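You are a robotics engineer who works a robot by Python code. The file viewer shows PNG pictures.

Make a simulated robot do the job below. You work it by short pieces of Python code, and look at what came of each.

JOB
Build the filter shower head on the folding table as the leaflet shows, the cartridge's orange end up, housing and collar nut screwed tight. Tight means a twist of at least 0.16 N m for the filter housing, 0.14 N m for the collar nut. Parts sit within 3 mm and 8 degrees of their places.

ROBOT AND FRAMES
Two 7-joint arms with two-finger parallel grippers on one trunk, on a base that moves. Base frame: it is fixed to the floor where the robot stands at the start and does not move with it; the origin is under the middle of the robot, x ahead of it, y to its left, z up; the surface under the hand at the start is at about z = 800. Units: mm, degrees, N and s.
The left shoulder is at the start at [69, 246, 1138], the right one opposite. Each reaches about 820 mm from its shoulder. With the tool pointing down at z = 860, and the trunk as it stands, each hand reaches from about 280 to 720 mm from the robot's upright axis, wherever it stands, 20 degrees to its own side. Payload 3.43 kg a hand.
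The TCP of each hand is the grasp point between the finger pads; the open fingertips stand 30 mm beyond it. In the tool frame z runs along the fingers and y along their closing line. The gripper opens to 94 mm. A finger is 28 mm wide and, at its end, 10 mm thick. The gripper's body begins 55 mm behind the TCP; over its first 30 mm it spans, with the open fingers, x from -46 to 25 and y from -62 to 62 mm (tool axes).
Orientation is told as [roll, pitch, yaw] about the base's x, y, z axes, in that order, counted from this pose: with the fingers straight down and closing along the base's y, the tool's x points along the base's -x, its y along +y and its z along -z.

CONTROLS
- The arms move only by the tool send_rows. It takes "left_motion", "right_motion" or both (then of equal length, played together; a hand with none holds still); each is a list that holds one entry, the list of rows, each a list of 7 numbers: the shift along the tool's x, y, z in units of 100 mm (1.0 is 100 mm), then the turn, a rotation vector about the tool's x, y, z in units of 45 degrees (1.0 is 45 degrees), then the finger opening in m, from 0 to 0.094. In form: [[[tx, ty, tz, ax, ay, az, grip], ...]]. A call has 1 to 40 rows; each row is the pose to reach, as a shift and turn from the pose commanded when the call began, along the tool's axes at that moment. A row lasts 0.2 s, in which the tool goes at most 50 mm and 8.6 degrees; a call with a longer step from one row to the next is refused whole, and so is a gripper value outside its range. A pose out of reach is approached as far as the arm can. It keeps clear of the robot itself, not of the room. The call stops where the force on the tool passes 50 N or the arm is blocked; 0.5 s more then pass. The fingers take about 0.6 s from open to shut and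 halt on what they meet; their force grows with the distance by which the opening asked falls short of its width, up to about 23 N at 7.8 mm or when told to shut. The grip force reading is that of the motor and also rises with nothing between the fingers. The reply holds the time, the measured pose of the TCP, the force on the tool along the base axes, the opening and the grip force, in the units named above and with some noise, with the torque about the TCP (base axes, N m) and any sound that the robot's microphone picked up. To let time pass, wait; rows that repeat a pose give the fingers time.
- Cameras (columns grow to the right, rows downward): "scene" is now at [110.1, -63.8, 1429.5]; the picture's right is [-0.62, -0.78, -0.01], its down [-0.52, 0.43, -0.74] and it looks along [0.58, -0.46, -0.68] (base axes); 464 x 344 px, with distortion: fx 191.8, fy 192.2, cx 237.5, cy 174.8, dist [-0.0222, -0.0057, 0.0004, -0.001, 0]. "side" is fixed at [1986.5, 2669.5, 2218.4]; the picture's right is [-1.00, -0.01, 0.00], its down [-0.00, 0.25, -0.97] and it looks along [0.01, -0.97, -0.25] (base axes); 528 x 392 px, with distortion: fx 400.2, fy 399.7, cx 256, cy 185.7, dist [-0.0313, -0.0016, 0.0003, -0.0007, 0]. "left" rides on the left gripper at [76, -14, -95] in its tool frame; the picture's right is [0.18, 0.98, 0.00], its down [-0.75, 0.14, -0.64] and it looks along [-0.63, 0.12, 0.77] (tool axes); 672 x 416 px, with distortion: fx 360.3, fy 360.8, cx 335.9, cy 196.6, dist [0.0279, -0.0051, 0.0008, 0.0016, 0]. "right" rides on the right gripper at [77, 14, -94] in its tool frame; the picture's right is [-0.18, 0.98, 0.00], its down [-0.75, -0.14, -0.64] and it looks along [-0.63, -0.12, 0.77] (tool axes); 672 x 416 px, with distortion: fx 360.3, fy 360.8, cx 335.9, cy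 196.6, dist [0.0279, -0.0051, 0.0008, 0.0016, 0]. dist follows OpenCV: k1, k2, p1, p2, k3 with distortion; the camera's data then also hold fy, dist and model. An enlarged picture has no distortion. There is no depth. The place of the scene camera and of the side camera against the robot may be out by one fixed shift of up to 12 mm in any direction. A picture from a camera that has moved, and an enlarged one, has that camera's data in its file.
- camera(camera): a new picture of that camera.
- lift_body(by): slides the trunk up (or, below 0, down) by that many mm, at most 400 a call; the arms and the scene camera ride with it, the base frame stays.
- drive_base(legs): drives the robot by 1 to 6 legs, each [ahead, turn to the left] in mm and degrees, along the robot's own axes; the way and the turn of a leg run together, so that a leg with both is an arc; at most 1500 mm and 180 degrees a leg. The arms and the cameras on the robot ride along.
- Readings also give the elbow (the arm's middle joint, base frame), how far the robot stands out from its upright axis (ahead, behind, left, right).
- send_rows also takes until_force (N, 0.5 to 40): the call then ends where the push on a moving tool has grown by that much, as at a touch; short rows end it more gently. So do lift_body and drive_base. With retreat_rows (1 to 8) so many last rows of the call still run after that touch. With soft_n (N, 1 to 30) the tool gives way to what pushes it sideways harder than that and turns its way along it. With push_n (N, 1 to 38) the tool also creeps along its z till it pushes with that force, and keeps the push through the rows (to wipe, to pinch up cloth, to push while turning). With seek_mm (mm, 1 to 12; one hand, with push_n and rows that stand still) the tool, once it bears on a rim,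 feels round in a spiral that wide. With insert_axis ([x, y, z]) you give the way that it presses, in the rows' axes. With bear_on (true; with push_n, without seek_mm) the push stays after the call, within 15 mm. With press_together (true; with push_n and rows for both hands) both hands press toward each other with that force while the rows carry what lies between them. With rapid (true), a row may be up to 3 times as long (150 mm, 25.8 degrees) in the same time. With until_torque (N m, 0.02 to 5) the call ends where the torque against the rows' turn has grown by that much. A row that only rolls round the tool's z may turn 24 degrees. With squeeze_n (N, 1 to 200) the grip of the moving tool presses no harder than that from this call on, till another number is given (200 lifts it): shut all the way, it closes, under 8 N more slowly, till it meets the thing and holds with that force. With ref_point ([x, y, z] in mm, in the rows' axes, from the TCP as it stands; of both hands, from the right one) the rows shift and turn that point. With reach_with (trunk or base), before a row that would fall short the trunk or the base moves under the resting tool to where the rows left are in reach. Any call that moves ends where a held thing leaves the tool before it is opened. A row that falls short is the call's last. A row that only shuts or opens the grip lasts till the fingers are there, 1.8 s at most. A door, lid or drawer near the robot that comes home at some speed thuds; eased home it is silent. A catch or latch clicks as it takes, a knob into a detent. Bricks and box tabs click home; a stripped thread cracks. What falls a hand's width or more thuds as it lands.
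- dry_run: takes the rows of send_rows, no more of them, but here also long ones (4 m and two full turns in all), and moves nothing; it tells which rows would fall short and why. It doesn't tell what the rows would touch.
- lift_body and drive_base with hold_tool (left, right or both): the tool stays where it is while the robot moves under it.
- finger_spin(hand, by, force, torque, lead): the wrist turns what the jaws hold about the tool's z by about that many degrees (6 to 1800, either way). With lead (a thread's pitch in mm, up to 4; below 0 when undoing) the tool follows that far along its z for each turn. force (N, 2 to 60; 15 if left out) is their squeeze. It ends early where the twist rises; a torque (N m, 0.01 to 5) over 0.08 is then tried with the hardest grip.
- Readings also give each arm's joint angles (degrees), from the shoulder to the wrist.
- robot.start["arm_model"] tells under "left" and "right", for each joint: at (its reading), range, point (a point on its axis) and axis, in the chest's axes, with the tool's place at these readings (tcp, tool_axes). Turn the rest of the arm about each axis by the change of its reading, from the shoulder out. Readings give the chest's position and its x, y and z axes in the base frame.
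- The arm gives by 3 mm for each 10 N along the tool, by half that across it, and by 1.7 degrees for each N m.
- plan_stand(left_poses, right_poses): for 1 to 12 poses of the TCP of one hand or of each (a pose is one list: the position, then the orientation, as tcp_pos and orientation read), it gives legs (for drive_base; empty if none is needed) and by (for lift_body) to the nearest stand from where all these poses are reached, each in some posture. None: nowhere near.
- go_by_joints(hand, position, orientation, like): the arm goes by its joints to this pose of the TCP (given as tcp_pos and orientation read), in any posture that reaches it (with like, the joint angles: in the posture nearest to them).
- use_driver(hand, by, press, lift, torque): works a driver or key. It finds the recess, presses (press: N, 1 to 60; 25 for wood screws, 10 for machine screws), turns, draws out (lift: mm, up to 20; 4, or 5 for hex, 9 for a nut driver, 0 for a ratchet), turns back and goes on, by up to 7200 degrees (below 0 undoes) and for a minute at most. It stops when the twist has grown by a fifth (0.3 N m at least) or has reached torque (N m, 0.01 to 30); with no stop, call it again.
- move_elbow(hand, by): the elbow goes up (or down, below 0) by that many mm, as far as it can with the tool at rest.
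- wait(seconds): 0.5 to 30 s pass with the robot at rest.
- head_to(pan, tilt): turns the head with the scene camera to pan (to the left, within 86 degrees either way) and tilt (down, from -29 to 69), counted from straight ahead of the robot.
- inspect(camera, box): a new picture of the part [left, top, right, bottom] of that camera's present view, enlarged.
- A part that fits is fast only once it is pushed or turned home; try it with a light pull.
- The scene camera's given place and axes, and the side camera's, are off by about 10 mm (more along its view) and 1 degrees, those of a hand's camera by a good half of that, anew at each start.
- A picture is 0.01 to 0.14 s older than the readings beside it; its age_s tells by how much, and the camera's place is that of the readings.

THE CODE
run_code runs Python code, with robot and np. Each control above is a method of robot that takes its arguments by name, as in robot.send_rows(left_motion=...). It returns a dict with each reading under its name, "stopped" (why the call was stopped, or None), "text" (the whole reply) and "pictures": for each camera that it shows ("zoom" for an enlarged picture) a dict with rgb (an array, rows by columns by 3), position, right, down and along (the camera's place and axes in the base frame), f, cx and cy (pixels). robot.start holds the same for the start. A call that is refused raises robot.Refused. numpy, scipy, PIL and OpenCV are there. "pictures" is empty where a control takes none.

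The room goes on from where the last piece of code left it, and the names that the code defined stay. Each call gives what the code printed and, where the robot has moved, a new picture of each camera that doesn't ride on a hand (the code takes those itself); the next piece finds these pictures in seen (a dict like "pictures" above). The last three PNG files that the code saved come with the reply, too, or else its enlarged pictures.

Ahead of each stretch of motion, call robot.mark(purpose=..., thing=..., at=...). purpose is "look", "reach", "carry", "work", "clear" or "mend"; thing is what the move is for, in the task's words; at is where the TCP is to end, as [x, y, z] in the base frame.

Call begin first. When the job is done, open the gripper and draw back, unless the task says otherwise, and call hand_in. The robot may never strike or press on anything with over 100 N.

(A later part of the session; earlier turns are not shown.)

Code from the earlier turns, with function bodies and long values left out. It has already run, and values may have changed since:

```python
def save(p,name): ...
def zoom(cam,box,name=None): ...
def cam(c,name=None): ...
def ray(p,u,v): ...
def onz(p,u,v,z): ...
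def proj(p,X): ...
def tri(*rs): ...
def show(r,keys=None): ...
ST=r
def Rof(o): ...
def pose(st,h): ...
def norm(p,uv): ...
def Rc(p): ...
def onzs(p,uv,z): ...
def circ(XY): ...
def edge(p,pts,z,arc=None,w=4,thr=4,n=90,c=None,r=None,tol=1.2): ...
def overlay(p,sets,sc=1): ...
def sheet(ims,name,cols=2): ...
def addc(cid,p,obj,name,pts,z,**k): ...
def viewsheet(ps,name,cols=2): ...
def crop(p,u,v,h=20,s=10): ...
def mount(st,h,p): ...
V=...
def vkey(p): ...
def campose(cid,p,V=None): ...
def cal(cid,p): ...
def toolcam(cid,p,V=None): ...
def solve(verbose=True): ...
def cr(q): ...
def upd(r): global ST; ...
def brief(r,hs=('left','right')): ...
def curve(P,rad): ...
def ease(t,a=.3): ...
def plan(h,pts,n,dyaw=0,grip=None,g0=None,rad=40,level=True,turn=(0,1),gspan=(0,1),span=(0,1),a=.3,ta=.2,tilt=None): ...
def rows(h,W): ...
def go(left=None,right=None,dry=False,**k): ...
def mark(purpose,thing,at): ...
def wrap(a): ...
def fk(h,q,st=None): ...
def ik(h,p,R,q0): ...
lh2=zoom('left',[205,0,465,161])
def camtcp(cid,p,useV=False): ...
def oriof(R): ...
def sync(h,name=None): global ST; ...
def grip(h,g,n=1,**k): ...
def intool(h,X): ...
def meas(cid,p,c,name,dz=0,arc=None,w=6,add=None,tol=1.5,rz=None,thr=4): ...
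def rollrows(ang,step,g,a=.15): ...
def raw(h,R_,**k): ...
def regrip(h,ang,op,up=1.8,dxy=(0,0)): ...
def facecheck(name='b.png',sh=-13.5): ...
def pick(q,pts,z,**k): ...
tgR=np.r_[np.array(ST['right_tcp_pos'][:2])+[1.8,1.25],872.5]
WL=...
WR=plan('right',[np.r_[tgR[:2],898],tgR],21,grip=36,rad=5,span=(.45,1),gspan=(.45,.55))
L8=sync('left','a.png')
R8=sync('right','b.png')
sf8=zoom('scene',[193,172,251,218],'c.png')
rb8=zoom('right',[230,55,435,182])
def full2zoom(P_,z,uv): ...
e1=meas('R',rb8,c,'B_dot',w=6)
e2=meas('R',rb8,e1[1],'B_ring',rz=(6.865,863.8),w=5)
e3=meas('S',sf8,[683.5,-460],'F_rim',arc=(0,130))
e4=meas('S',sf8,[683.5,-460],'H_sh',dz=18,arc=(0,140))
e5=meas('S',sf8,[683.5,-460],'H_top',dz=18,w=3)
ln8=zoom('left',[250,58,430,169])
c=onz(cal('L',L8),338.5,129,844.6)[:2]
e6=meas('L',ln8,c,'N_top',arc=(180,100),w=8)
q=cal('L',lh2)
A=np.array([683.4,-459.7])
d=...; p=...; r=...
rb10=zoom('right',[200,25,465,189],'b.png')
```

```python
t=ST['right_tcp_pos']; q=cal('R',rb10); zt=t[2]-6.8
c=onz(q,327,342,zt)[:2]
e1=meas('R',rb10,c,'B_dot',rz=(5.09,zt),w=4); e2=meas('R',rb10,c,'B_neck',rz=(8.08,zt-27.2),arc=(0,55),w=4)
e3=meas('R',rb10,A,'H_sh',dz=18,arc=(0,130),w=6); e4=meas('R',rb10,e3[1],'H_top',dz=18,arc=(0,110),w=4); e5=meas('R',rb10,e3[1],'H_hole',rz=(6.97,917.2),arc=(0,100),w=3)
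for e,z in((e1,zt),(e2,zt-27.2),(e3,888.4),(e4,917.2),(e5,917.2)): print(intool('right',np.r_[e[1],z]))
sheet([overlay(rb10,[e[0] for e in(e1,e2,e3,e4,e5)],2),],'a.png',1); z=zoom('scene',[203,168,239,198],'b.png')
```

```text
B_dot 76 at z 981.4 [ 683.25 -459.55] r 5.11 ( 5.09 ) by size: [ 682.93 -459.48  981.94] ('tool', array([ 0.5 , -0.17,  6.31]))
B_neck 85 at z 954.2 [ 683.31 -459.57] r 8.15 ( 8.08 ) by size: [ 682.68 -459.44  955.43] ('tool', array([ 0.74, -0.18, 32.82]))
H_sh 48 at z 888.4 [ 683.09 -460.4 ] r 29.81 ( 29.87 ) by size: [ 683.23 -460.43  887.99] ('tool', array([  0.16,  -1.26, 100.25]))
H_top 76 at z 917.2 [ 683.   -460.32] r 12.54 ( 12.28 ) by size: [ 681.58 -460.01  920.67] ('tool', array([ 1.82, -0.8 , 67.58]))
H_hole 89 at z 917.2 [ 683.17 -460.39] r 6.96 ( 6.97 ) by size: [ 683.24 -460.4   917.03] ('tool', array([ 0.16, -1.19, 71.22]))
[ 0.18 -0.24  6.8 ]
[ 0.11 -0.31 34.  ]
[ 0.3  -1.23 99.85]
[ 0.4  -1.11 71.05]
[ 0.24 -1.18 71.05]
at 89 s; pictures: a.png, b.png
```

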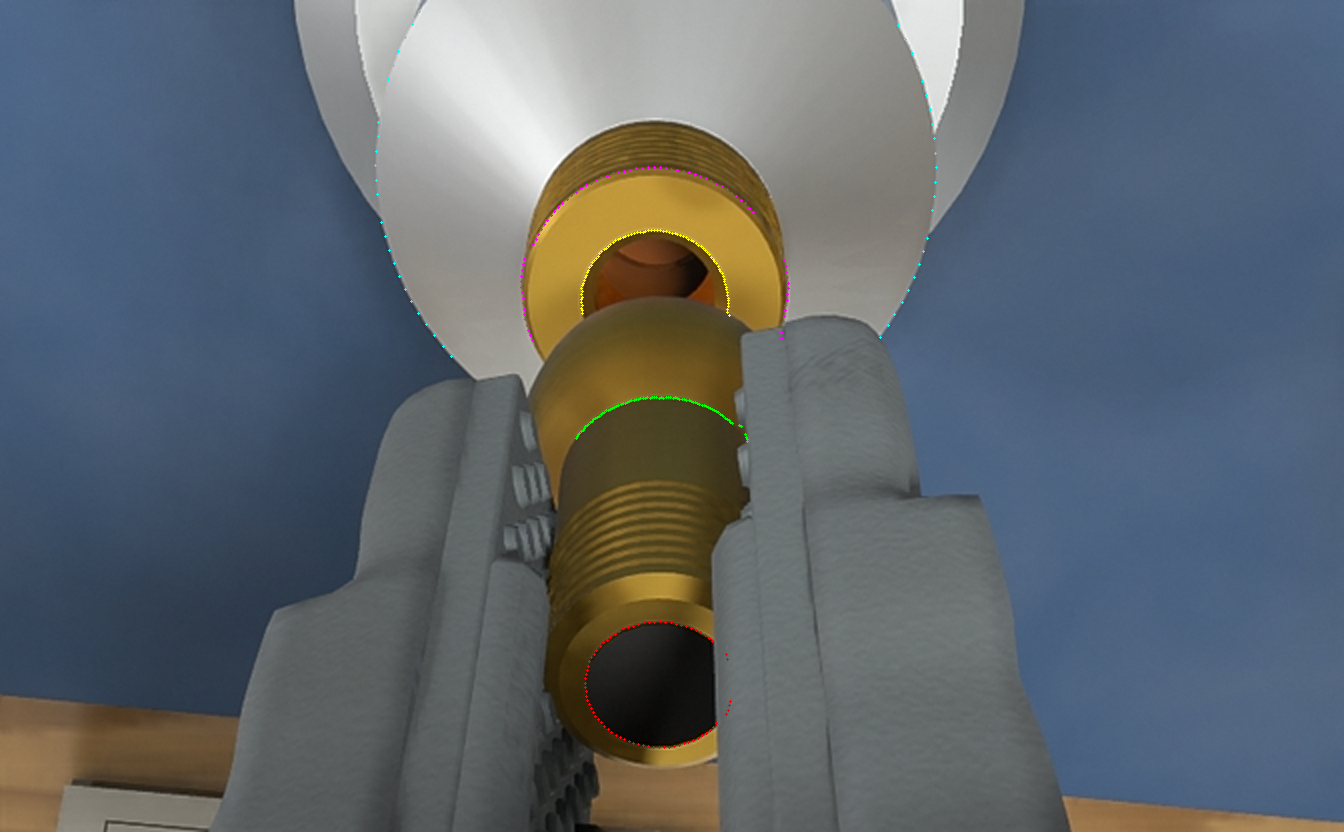

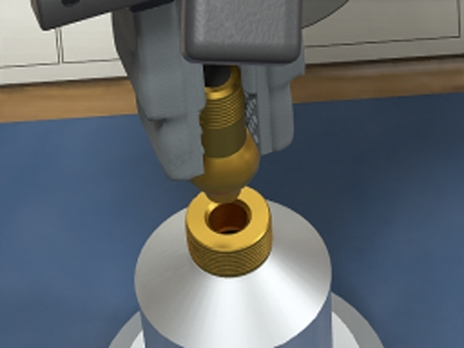

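```python
p=np.array(ST['right_tcp_pos']); xy=p[:2]+[.1,-.85]; tg=np.r_[xy,p[2]-25]
mark('carry','ball joint',np.r_[xy,p[2]-20])
r=go(None,plan('right',[np.r_[xy,p[2]-5],tg],10,level=False,rad=2),until_force=4)
R11=sync('right')
def ballcheck():
    rb=zoom('right',[200,25,465,189])
    t=ST['right_tcp_pos']; q=cal('R',rb); zt=t[2]-6.8
    c=onz(q,327,342,zt)[:2]
    e1=meas('R',rb,c,'B_dot',rz=(5.09,zt),w=4); e2=meas('R',rb,c,'B_neck',rz=(8.08,zt-27.2),arc=(0,55),w=4)
    e3=meas('R',rb,t[:2],'H_sh',dz=18,arc=(0,110),w=8)
    print('stem top over shoulder',e1[3][2]-e3[3][2])
    sheet([overlay(rb,[e[0] for e in(e1,e2,e3)]),zoom('scene',[203,168,239,198])['rgb']],'a.png')
ballcheck()
```

```text
stopped: stopped in row 10 (right hand): the force on the tool changed by as much as was asked; the commanded pose now lies on the row's line, as far along as the tool got | clock 91.2
right tcp_pos=[682.9, -460.4, 968.7] orientation=[0.1, 0.0, -0.2] wrist_force=[0.3, -0.9, -0.5] torque=[-0.03, -0.01, -0.02] opening=14.7 finger_force=15.1 joint angles=[126.6, -11.6, 35.9, 69.2, -4.5, -73.2, 43.4]
  > right joints allow a turn about the tool's z of: [40.0, -270.0]
  > stopped in row 10 (right hand): the force on the tool changed by as much as was asked; the commanded pose now lies on the row's line, as far along as the tool got
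sync right [ 683.59 -459.2   967.11] [ 0.09  0.05 -0.12]
B_dot 75 at z 960.3 [ 683.41 -459.44] r 5.11 ( 5.09 ) by size: [ 683.12 -459.38  960.73] ('tool', array([ 0.46, -0.19,  6.38]))
B_neck 90 at z 933.1 [ 683.41 -459.46] r 8.12 ( 8.08 ) by size: [ 683.06 -459.38  933.77] ('tool', array([ 0.49, -0.24, 33.34]))
H_sh 56 at z 888.4 [ 682.94 -459.84] r 29.74 ( 29.87 ) by size: [ 683.24 -459.9   887.63] ('tool', array([ 0.28, -0.83, 79.48]))
stem top over shoulder 73.10469821972629
at 91 s; pictures: scene, side, a.png
```

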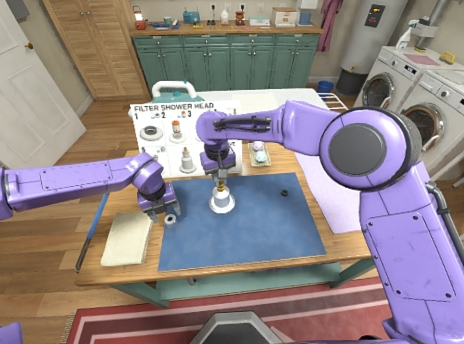

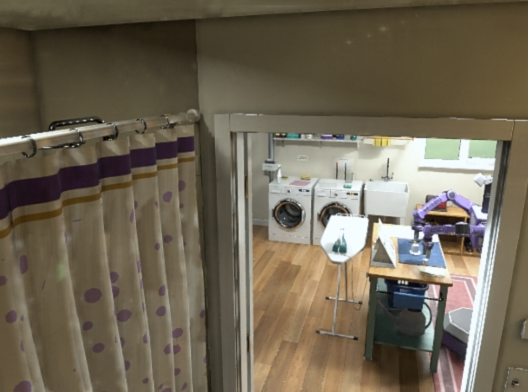

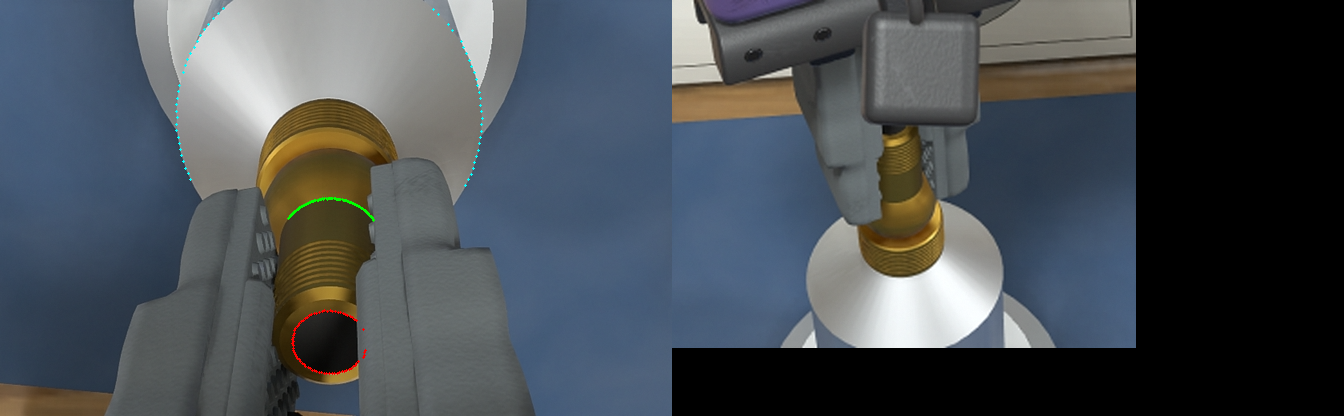

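```python
p=np.array(ST['right_tcp_pos']); park=[570,-760,1030]
mark('clear','ball joint',park)
r=grip('right',34)
sync('right'); L9=sync('left')
ln9=zoom('left',[250,58,430,169]); c=onz(cal('L',L9),338.5,129,844.6)[:2]; e6=meas('L',ln9,c,'N_top',arc=(180,100),w=8,rz=(18.0,844.8))
assert np.linalg.norm(e6[1]-V['N'])<4 and len(e6[0])>50
tgL=np.r_[e6[1],848]
WR=plan('right',[np.r_[p[:2],1030],park],16,rad=28,grip=60,gspan=(.4,.8),a=.35)
WL=plan('left',[np.r_[tgL[:2],885],tgL],16,rad=6,grip=54,span=(.3,1),gspan=(.3,.45))
d=go(WL,WR,dry=True)
if 'every row is in reach' in d['text']:
    mark('reach','collar nut',tgL); r=go(WL,WR)
L10=sync('left','a.png')
sf10=zoom('scene',[193,168,251,218]); sd10=zoom('side',[400,226,430,258]); sheet([sf10['rgb'],sd10['rgb']],'b.png')
ln10=zoom('left',[210,75,460,230],'c.png')
```

```text
stopped: None | clock 91.7
right tcp_pos=[683.0, -460.4, 968.1] orientation=[0.1, 0.0, -0.2] wrist_force=[-0.3, 0.4, 0.2] torque=[-0.01, -0.01, 0.0] opening=34.3 finger_force=0.1 joint angles=[126.6, -11.5, 35.8, 69.3, -4.5, -73.1, 43.3]
  > left_mean force: [0.17, -0.1, 0.3]
  > right_mean force: [-0.02, 0.06, -0.22]
  > right joints allow a turn about the tool's z of: [40.0, -270.0]
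sync right [ 683.28 -460.91  968.47] [ 0.15 -0.   -0.12]
sync left [ 673.07 -267.02  901.14] [   0.12   -0.08 -179.99]
N_top 84 at z 844.8 [ 673.48 -269.43] r 18.27 ( 18.0 ) by size: [ 674.69 -269.19  846.98] ('tool', array([ 1.7 ,  2.06, 54.16]))
every row is in reach
stopped: None | clock 95.4
left tcp_pos=[672.2, -268.6, 848.6] orientation=[0.2, -0.2, 179.9] wrist_force=[-0.1, 0.1, 0.1] torque=[0.0, -0.01, -0.04] opening=54.7 finger_force=0.1 joint angles=[108.0, 47.1, 51.7, 109.5, 73.6, 73.7, 57.0]
right tcp_pos=[569.9, -759.2, 1029.9] orientation=[-0.2, 0.1, -0.1] wrist_force=[0.0, -0.4, -0.2] torque=[0.0, -0.01, -0.01] opening=59.9 finger_force=0.0 joint angles=[146.0, 27.8, 18.7, 91.9, -16.2, -76.1, 20.5]
  > left joints allow a turn about the tool's z of: [230.0, -120.0]
  > right joints allow a turn about the tool's z of: [190.0, -230.0]
sync left [ 672.51 -269.26  849.09] [ -0.02  -0.22 179.92]
at 95 s; pictures: scene, side, a.png, b.png, c.png
```

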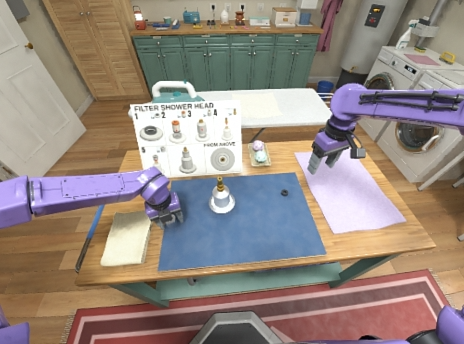

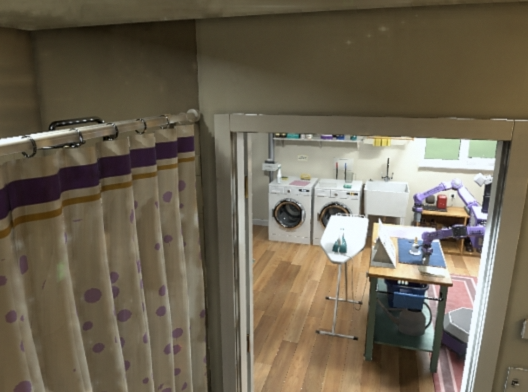

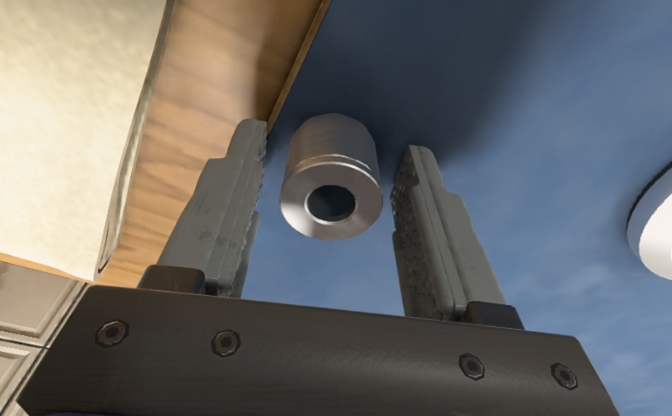

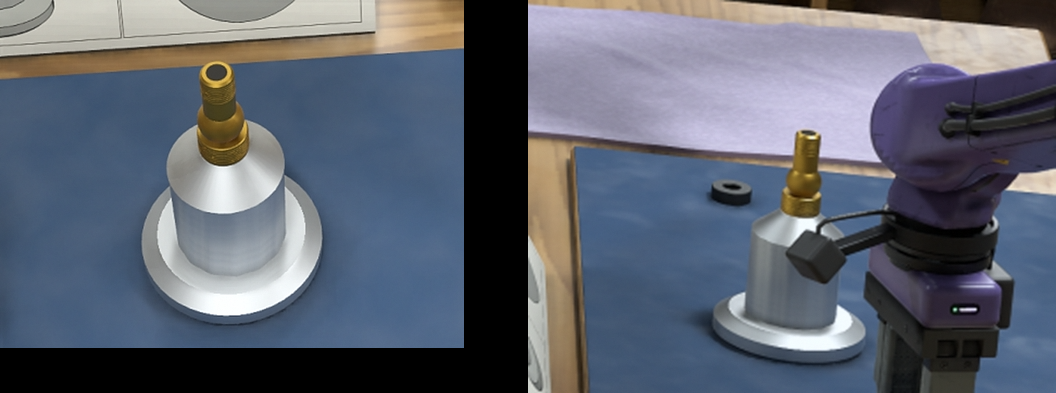

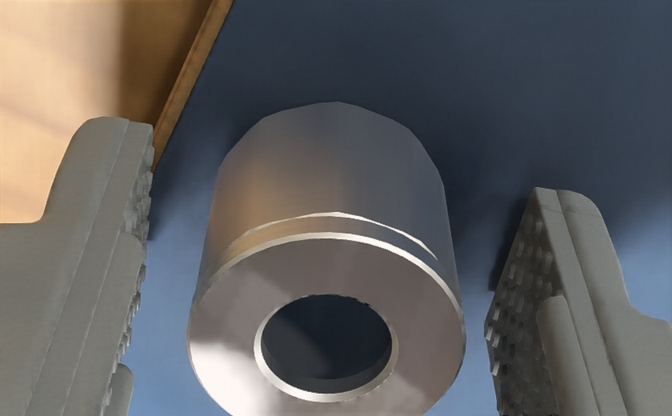

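```python
NB=[205,97,455,252]
ln10=zoom('left',NB); c=onz(cal('L',L10),331,202.5,844.6)[:2]
e1=meas('L',ln10,c,'N_top',arc=(180,100),w=6); e2=meas('L',ln10,e1[1],'N_bot',arc=(0,65),w=6,tol=5); e3=meas('L',ln10,e1[1],'N_hole',rz=(8.9,844),arc=(180,80),w=6)
e7=meas('L',ln10,e1[1],'N_top',arc=(0,80),w=3)
print(intool('left',np.r_[e1[1],844.6]),intool('left',np.r_[e2[1],810.5]))
e4=meas('S',sf10,[682.6,-459.3],'H_sh',dz=18,arc=(0,130)); e5=meas('S',sf10,onz(cal('S',sf10),217,72,961.5)[:2],'B_dot',rz=(5.09,961.5),w=2)
print(onz(cal('D',sd10),808-528,133,961.5))
sheet([overlay(ln10,[e1[0],e2[0],e3[0],e7[0]]),overlay(sf10,[e4[0],e5[0]])],'a.png')
```

```text
N_top 82 at z 844.6 [ 671.45 -268.96] r 18.57 ( 18.49 ) by size: [ 671.83 -268.9   845.05] ('tool', array([-0.66, -0.36,  4.04]))
N_bot 90 at z 810.5 [ 671.76 -268.86] r 18.21 ( 18.22 ) by size: [ 671.72 -268.87  810.45] ('tool', array([-0.63, -0.37, 38.64]))
N_hole 90 at z 844 [ 671.21 -269.01] r 8.81 ( 8.9 ) by size: [ 670.33 -269.15  842.97] ('tool', array([-2.16, -0.11,  6.13]))
N_top 84 at z 844.6 [ 671.5  -268.99] r 18.64 ( 18.49 ) by size: [ 672.18 -268.88  845.39] ('tool', array([-0.32, -0.38,  3.7 ]))
[-1.04 -0.3   4.5 ] [-0.6  -0.38 38.6 ]
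H_sh 89 at z 888.4 [ 682.48 -459.31] r 29.87 ( 29.87 ) by size: [ 682.52 -459.32  888.34] 
B_dot 90 at z 961.5 [ 682.41 -458.76] r 5.01 ( 5.09 ) by size: [ 688.91 -460.59  953.43] 
[ 682.39 -459.87  961.5 ]
at 95 s; pictures: a.png
```

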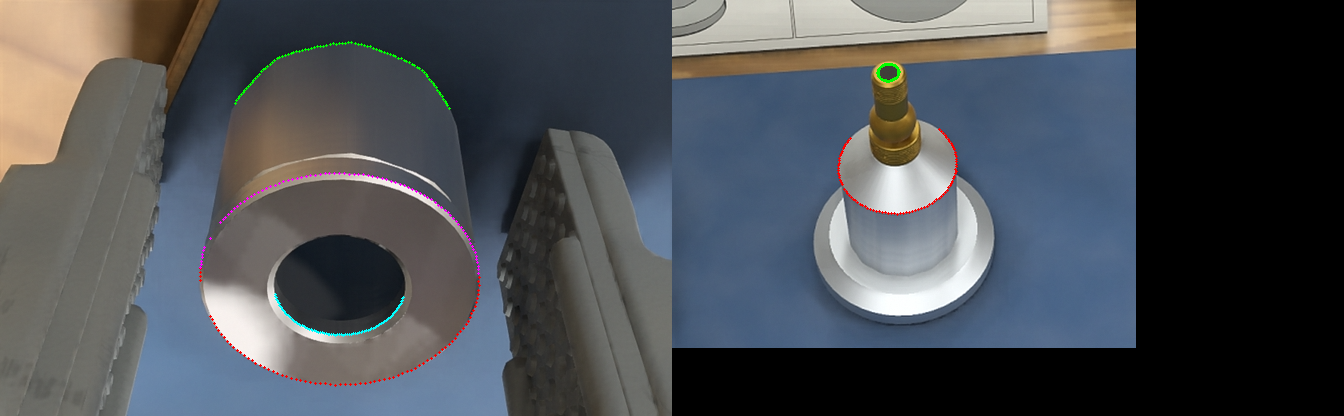

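```python
r=raw('left',[[-0.006,-0.003,0,0,0,0,0]],squeeze_n=200)
sync('left'); A=np.array([683.3,-459.8])
if 32<r['left_opening']<40:
    p=np.array(ST['left_tcp_pos']); tg=np.r_[A,1008]
    W=plan('left',[np.r_[p[:2],1030],np.r_[A,1030],tg],18,dyaw=88,rad=[110,22],turn=(.1,1))
    d=go(W,None,dry=True)
    if 'every row is in reach' in d['text']:
        mark('carry','collar nut',tg); r=go(W,None)
L11=sync('left','a.png')
ln11=zoom('left',NB); lt11=zoom('left',[225,0,445,136])
sheet([ln11['rgb'],lt11['rgb'],zoom('side',[400,224,430,256])['rgb'],zoom('scene',[193,160,251,210])['rgb']],'b.png')
```

```text
stopped: None | clock 96.4
left tcp_pos=[672.2, -268.9, 848.4] orientation=[0.2, -0.3, 179.9] wrist_force=[-0.1, 0.1, 0.6] torque=[0.02, 0.0, -0.02] opening=36.1 finger_force=22.9 joint angles=[108.0, 47.2, 51.6, 109.7, 73.6, 73.7, 57.1]
  > left joints allow a turn about the tool's z of: [230.0, -120.0]
sync left [ 673.06 -269.13  848.58] [ -0.03  -0.14 179.99]
every row is in reach
stopped: None | clock 100.5
left tcp_pos=[681.5, -460.8, 1008.0] orientation=[0.0, 0.2, -92.0] wrist_force=[-0.1, 0.1, -1.6] torque=[0.02, -0.01, 0.0] opening=36.1 finger_force=23.1 joint angles=[113.3, 15.0, 67.5, 78.9, 86.5, 95.8, 136.6]
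  > left joints allow a turn about the tool's z of: [300.0, -30.0]
sync left [ 683.04 -460.56 1008.51] [ -0.14   0.34 -92.  ]
at 101 s; pictures: scene, side, a.png, b.png
```

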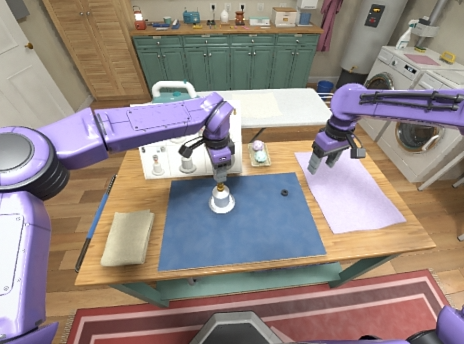

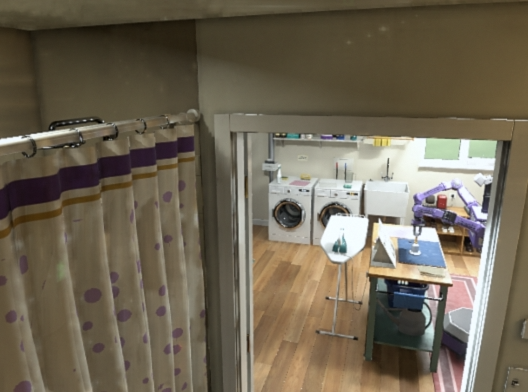

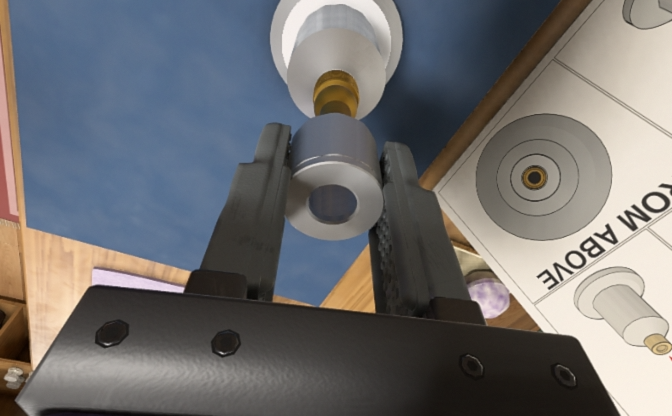

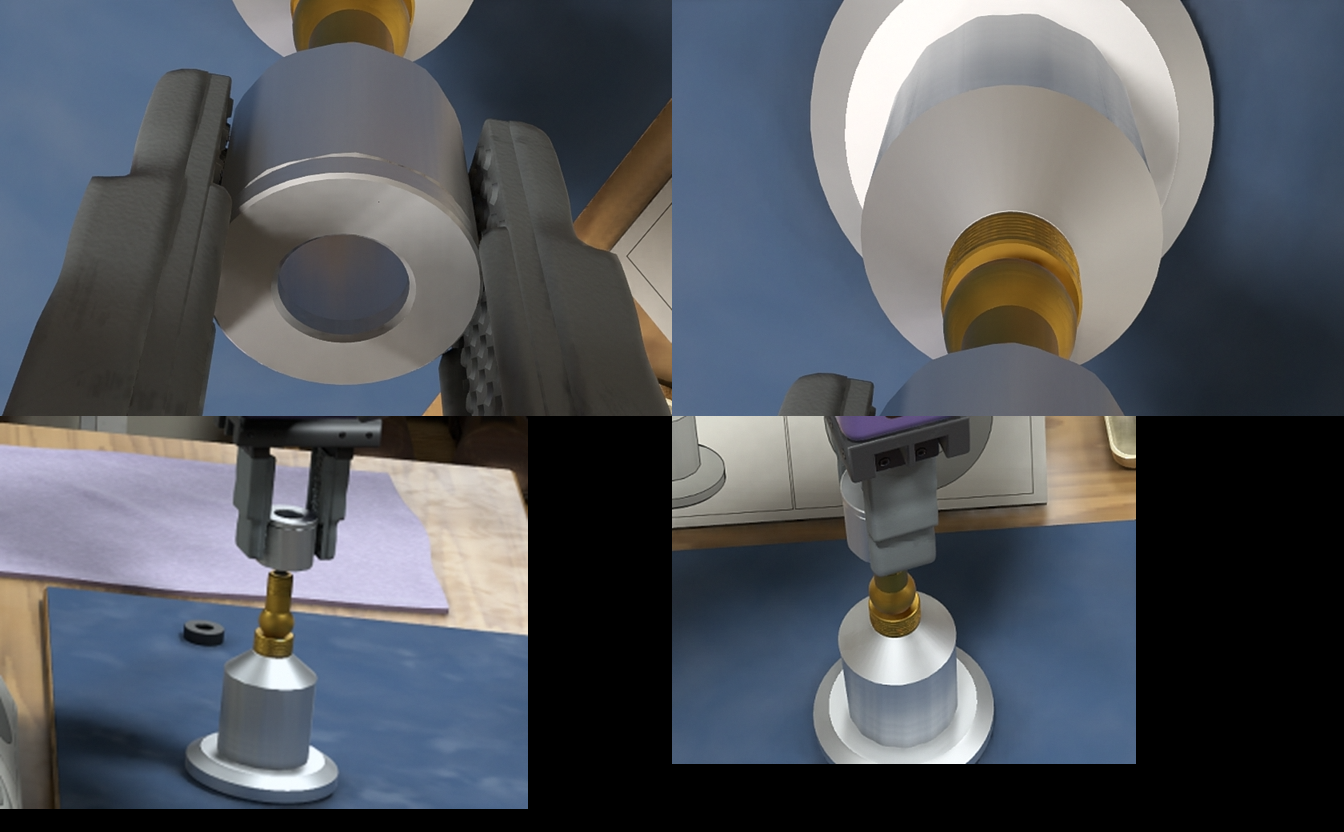

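```python
def nutcheck(name='a.png',zt=4.2,box=[225,0,445,136],arc=125):
    t=ST['left_tcp_pos']; ln=zoom('left',NB); lt=zoom('left',box)
    Rt=pose(ST,'left')[1]; c=t+Rt@[-.5,0,zt]; cb=t+Rt@[-.5,0,zt+34.2]
    e1=meas('L',ln,c[:2],'N_top',rz=(18.52,c[2]),arc=(180,80),w=6); e2=meas('L',ln,cb[:2],'N_bot',rz=(18.22,cb[2]),arc=(0,65),w=6,tol=5)
    e3=meas('L',lt,A,'H_sh',dz=18,arc=(0,arc),w=8); e4=meas('L',lt,e3[1],'F_rim',arc=(0,110),w=8)
    print('nut top over shoulder',e1[3][2]-e3[3][2],' over rim',e1[3][2]-e4[3][2])
    sheet([overlay(ln,[e1[0],e2[0]]),overlay(lt,[e3[0],e4[0]]),zoom('side',[405,230,425,250])['rgb'],zoom('scene',[200,172,242,204])['rgb']],name)
    return e1,e2,e3,e4
E=nutcheck()
```

```text
N_top 84 at z 1004.3 [ 683.09 -461.16] r 18.42 ( 18.52 ) by size: [ 683.15 -461.62 1003.77] ('tool', array([-1.09,  0.16,  4.74]))
N_bot 90 at z 970.1 [ 683.08 -460.73] r 18.25 ( 18.22 ) by size: [ 683.06 -460.6   970.32] ('tool', array([-0.27,  0.12, 38.19]))
H_sh 79 at z 888.4 [ 684.25 -461.65] r 29.92 ( 29.87 ) by size: [ 684.23 -461.53  888.71] ('tool', array([ -1.64,   1.51, 119.79]))
F_rim 48 at z 822.2 [ 684.14 -461.51] r 49.08 ( 48.98 ) by size: [ 684.11 -461.33  822.85] ('tool', array([ -1.85,   1.54, 185.65]))
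nut top over shoulder 115.05384845945912  over rim 180.91134716308102
at 101 s; pictures: a.png
```

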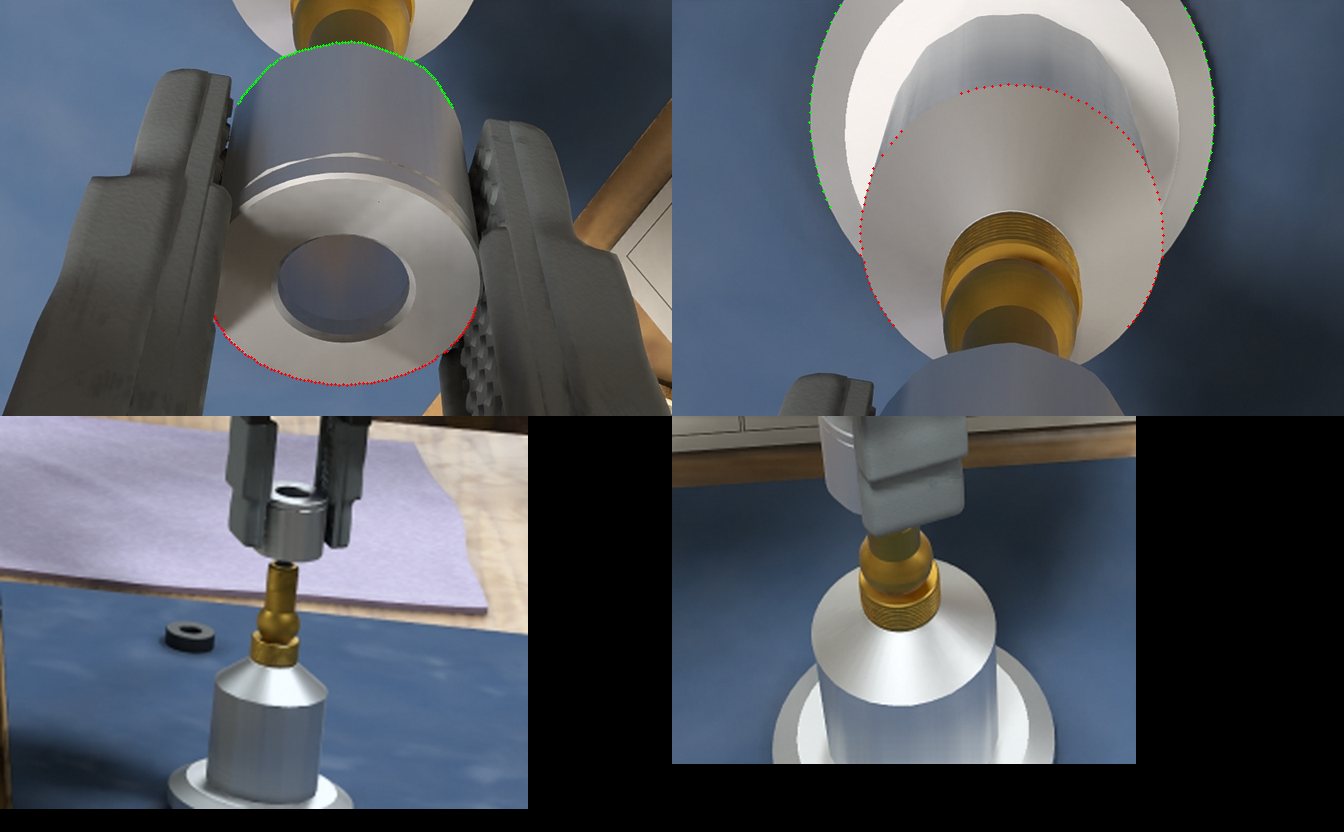

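```python
p=np.array(ST['left_tcp_pos']); xy=p[:2]+[1.05,-.35]; tg=np.r_[xy,944]
mark('carry','collar nut',np.r_[xy,952])
r=go(plan('left',[np.r_[xy,990],tg],18,rad=5,a=.2,turn=(0,.4)),None,until_force=4)
L12=sync('left'); A=np.array([684,-460.5])
E=nutcheck(box=[195,20,475,193],arc=100)
```

```text
stopped: stopped in row 17 (left hand): the force on the tool changed by as much as was asked; the commanded pose now lies on the row's line, as far along as the tool got | clock 104.4
left tcp_pos=[681.9, -460.6, 950.5] orientation=[0.1, -0.3, -92.1] wrist_force=[-0.1, -0.6, 0.9] torque=[0.06, 0.07, 0.02] opening=36.1 finger_force=22.6 joint angles=[107.4, 15.2, 66.3, 80.0, 84.2, 89.1, 140.8]
  > left joints allow a turn about the tool's z of: [310.0, -30.0]
  > stopped in row 17 (left hand): the force on the tool changed by as much as was asked; the commanded pose now lies on the row's line, as far along as the tool got
sync left [ 683.47 -460.89  949.87] [  0.09  -0.26 -92.  ]
N_top 53 at z 945.7 [ 683.62 -461.7 ] r 18.43 ( 18.52 ) by size: [ 683.68 -462.12  945.19] ('tool', array([-1.21,  0.24,  4.69]))
N_bot 84 at z 911.5 [ 683.61 -461.24] r 18.13 ( 18.22 ) by size: [ 683.66 -461.67  910.81] ('tool', array([-0.6 ,  0.16, 39.07]))
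H_sh 82 at z 888.4 [ 683.59 -460.87] r 29.75 ( 29.87 ) by size: [ 683.63 -461.23  887.74] ('tool', array([-0.05,  0.07, 62.13]))
F_rim 47 at z 822.2 [ 683.67 -461.  ] r 48.88 ( 48.98 ) by size: [ 683.69 -461.17  821.8 ] ('tool', array([  0.32,   0.03, 128.07]))
nut top over shoulder 57.45057129509814  over rim 123.39143517762682
at 104 s; pictures: scene, side, a.png
```

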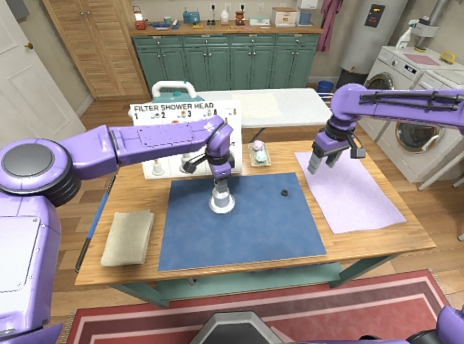

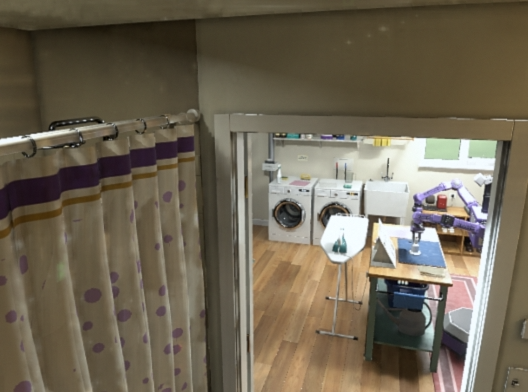

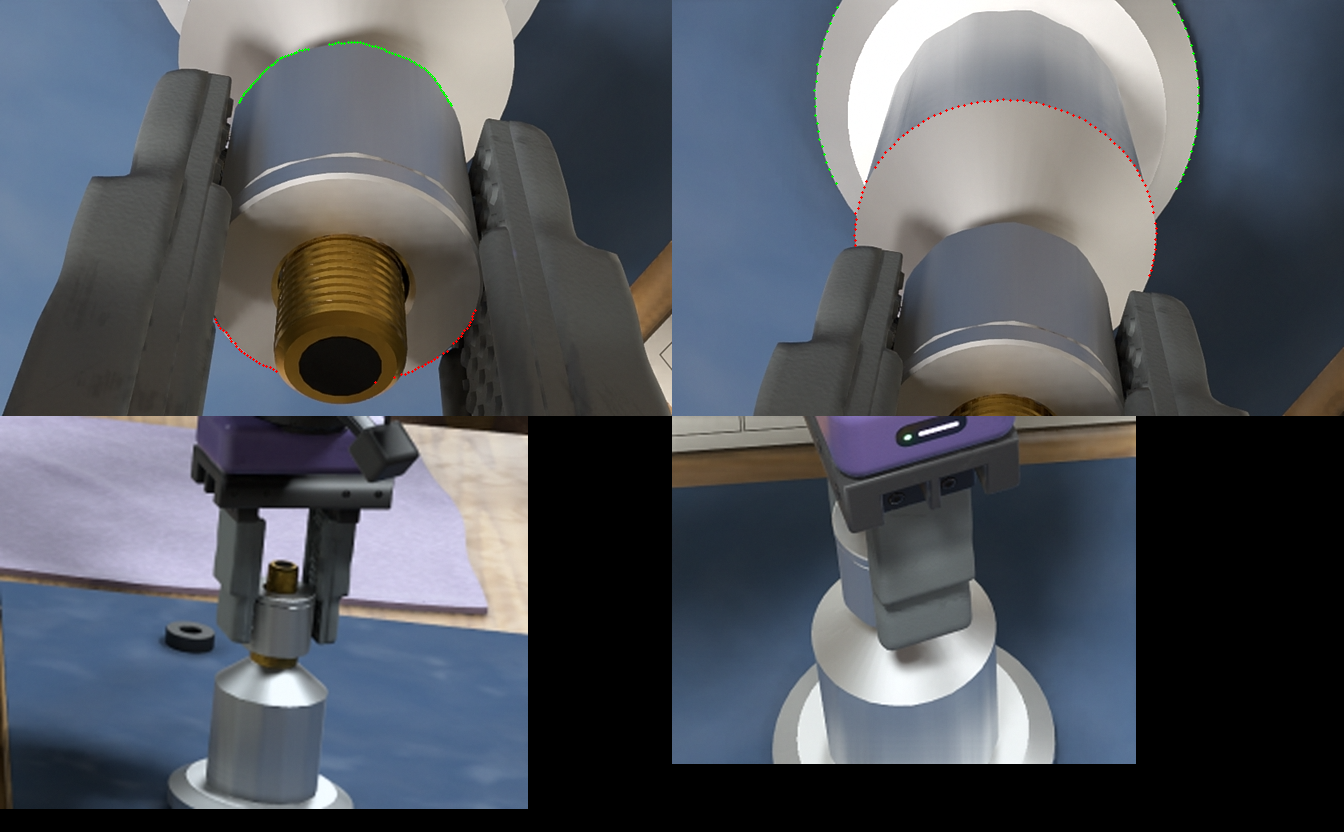

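```python
mark('work','collar nut',np.r_[ST['left_tcp_pos'][:2],945])
r=raw('left',rollrows(290,20,0),push_n=7,until_torque=.18)
L12=sync('left')
E=nutcheck(box=[195,20,475,193],arc=100)
```

```text
stopped: None | clock 108.6
left tcp_pos=[683.8, -460.6, 948.8] orientation=[-0.3, -0.2, -21.8] wrist_force=[2.0, -0.7, 6.7] torque=[0.1, 0.02, 0.03] opening=36.1 finger_force=23.6 joint angles=[109.1, 14.3, 63.6, 79.8, 87.7, 86.8, -148.9]
  > left joints allow a turn about the tool's z of: [20.0, -320.0]
sync left [ 683.43 -460.24  948.77] [ -0.42  -0.13 -21.71]
N_top 52 at z 944.6 [ 684.72 -460.58] r 18.2 ( 18.52 ) by size: [ 686.2  -460.91  942.85] ('tool', array([-2.81,  0.45,  5.92]))
N_bot 87 at z 910.4 [ 683.84 -460.43] r 18.09 ( 18.22 ) by size: [ 684.41 -460.56  909.46] ('tool', array([-0.94,  0.36, 39.31]))
H_sh 82 at z 888.4 [ 683.78 -460.5 ] r 29.84 ( 29.87 ) by size: [ 683.86 -460.52  888.25] ('tool', array([-0.37,  0.35, 60.52]))
F_rim 48 at z 822.2 [ 683.85 -460.72] r 49.0 ( 48.98 ) by size: [ 683.81 -460.71  822.34] ('tool', array([ -0.25,   0.64, 126.43]))
nut top over shoulder 54.60681225714666  over rim 120.51700569202421
at 109 s; pictures: scene, side, a.png
```

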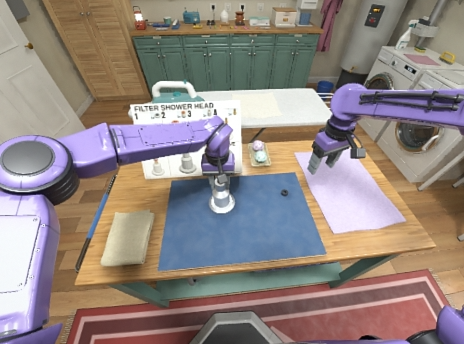

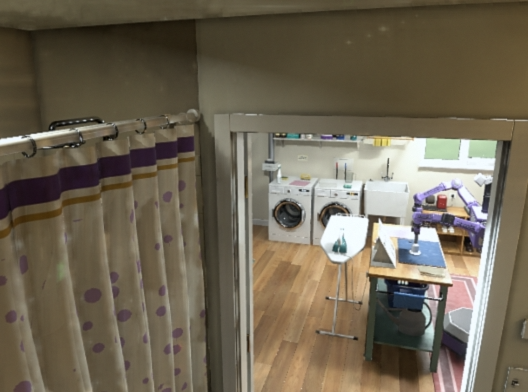

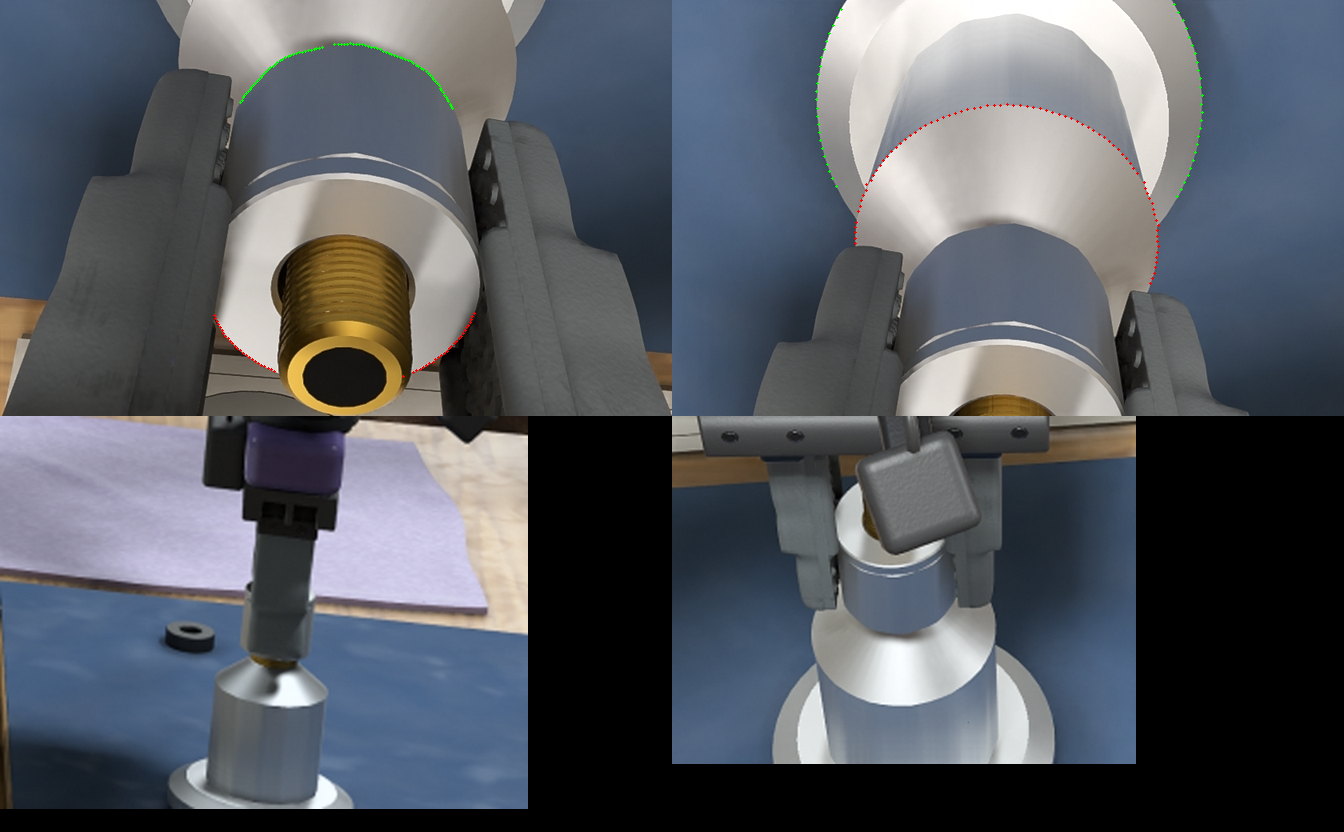

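```python
mark('work','collar nut',np.r_[ST['left_tcp_pos'][:2],946])
r=regrip('left',292,48,up=3)
assert r['stopped'] is None and 33<r['left_opening']<39
r=raw('left',rollrows(292,18,0),push_n=8,until_torque=.18)
L12=sync('left')
E=nutcheck(box=[195,20,475,193],arc=100)
```

```text
stopped: None | clock 114.2
left tcp_pos=[683.4, -460.7, 948.8] orientation=[0.0, -0.2, -89.9] wrist_force=[0.2, 0.5, -0.3] torque=[0.03, 0.0, -0.01] opening=36.3 finger_force=23.2 joint angles=[105.4, 15.8, 68.7, 79.8, 81.0, 91.2, 142.7]
  > left joints allow a turn about the tool's z of: [310.0, -30.0]
stopped: None | clock 118.8
left tcp_pos=[681.8, -460.2, 946.3] orientation=[-0.2, -0.1, -21.7] wrist_force=[0.0, 0.7, 7.2] torque=[0.12, 0.07, 0.01] opening=36.5 finger_force=22.9 joint angles=[108.5, 14.3, 64.0, 79.7, 87.0, 87.1, -148.8]
  > left joints allow a turn about the tool's z of: [20.0, -320.0]
sync left [ 683.16 -460.51  946.98] [ -0.36   0.02 -21.6 ]
N_top 53 at z 942.8 [ 685.01 -460.99] r 18.23 ( 18.52 ) by size: [ 686.32 -461.29  941.25] ('tool', array([-3.23,  0.48,  5.73]))
N_bot 83 at z 908.6 [ 684.15 -460.84] r 18.2 ( 18.22 ) by size: [ 684.23 -460.86  908.46] ('tool', array([-1.13,  0.31, 38.53]))
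H_sh 82 at z 888.4 [ 683.86 -460.82] r 29.86 ( 29.87 ) by size: [ 683.9  -460.83  888.33] ('tool', array([-0.83,  0.34, 58.66]))
F_rim 49 at z 822.2 [ 683.74 -460.9 ] r 49.0 ( 48.98 ) by size: [ 683.7  -460.89  822.35] ('tool', array([ -0.68,   0.63, 124.64]))
nut top over shoulder 52.92274270667099  over rim 118.90464349752824
at 119 s; pictures: scene, side, a.png
```

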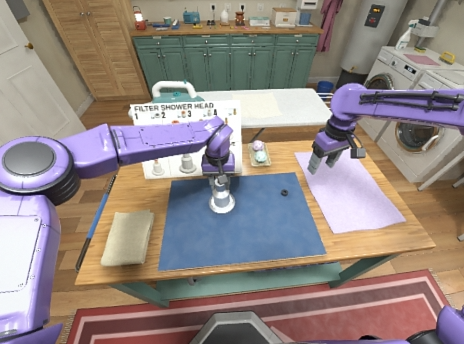

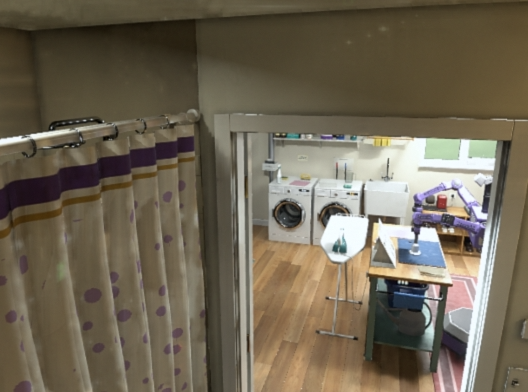

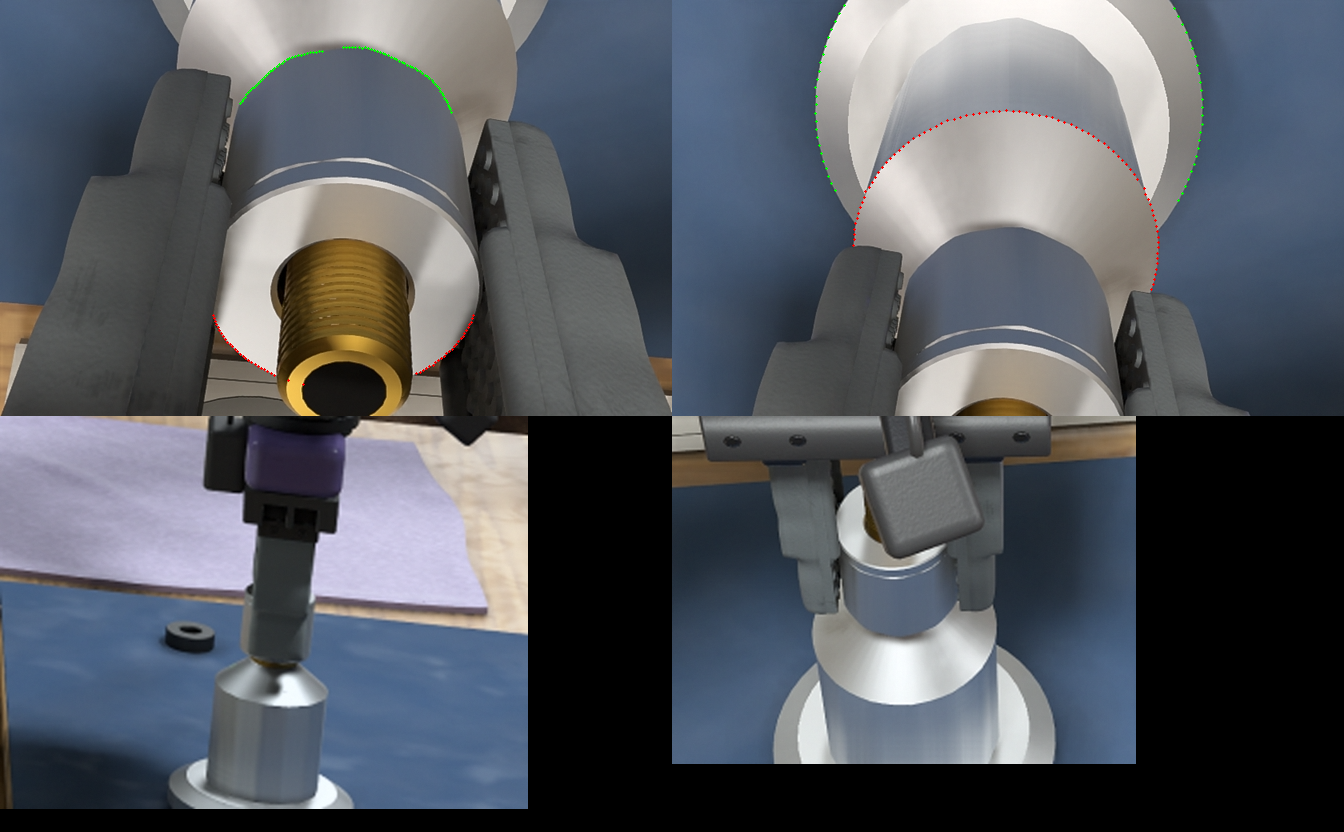

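```python
mark('work','collar nut',np.r_[ST['left_tcp_pos'][:2],945])
r=regrip('left',292,48,up=3,dxy=(-.4,0))
assert r['stopped'] is None and 33<r['left_opening']<39
y0=r['left_joint angles'][6]
r=raw('left',rollrows(292,14,0),push_n=10,until_torque=.16)
print('turned',y0-r['left_joint angles'][6])
L12=sync('left')
E=nutcheck(box=[195,20,475,193],arc=100)
```

```text
stopped: None | clock 123.6
left tcp_pos=[681.7, -460.2, 946.7] orientation=[0.3, -0.3, -89.9] wrist_force=[0.2, 0.6, 0.2] torque=[-0.02, 0.02, -0.02] opening=35.7 finger_force=23.1 joint angles=[104.5, 16.1, 69.6, 80.2, 79.6, 91.3, 143.2]
  > left joints allow a turn about the tool's z of: [310.0, -30.0]
stopped: None | clock 129.1
left tcp_pos=[682.6, -461.5, 944.7] orientation=[-0.2, -0.1, -21.6] wrist_force=[0.0, 0.4, 10.2] torque=[0.09, 0.11, 0.01] opening=35.7 finger_force=22.9 joint angles=[108.1, 14.2, 64.0, 79.4, 86.8, 87.0, -148.7]
  > left joints allow a turn about the tool's z of: [20.0, -320.0]
turned 291.9
sync left [ 682.81 -460.07  945.25] [ -0.23  -0.   -21.49]
N_top 19 at z 941.0 [ 683.49 -460.12] r 18.66 ( 18.52 ) by size: [ 682.88 -459.99  941.77] ('tool', array([-0.03,  0.12,  3.48]))
N_bot 86 at z 906.8 [ 684.46 -460.51] r 18.54 ( 18.22 ) by size: [ 682.99 -460.19  909.16] ('tool', array([-0.21,  0.11, 36.09]))
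H_sh 80 at z 888.4 [ 683.82 -460.38] r 30.0 ( 29.87 ) by size: [ 683.45 -460.3   889.06] ('tool', array([-0.67,  0.26, 56.18]))
F_rim 49 at z 822.2 [ 683.69 -460.41] r 49.2 ( 48.98 ) by size: [ 683.32 -460.33  823.23] ('tool', array([ -0.56,   0.45, 122.02]))
nut top over shoulder 52.705728031111676  over rim 118.5406281937768
at 129 s; pictures: scene, side, a.png
```

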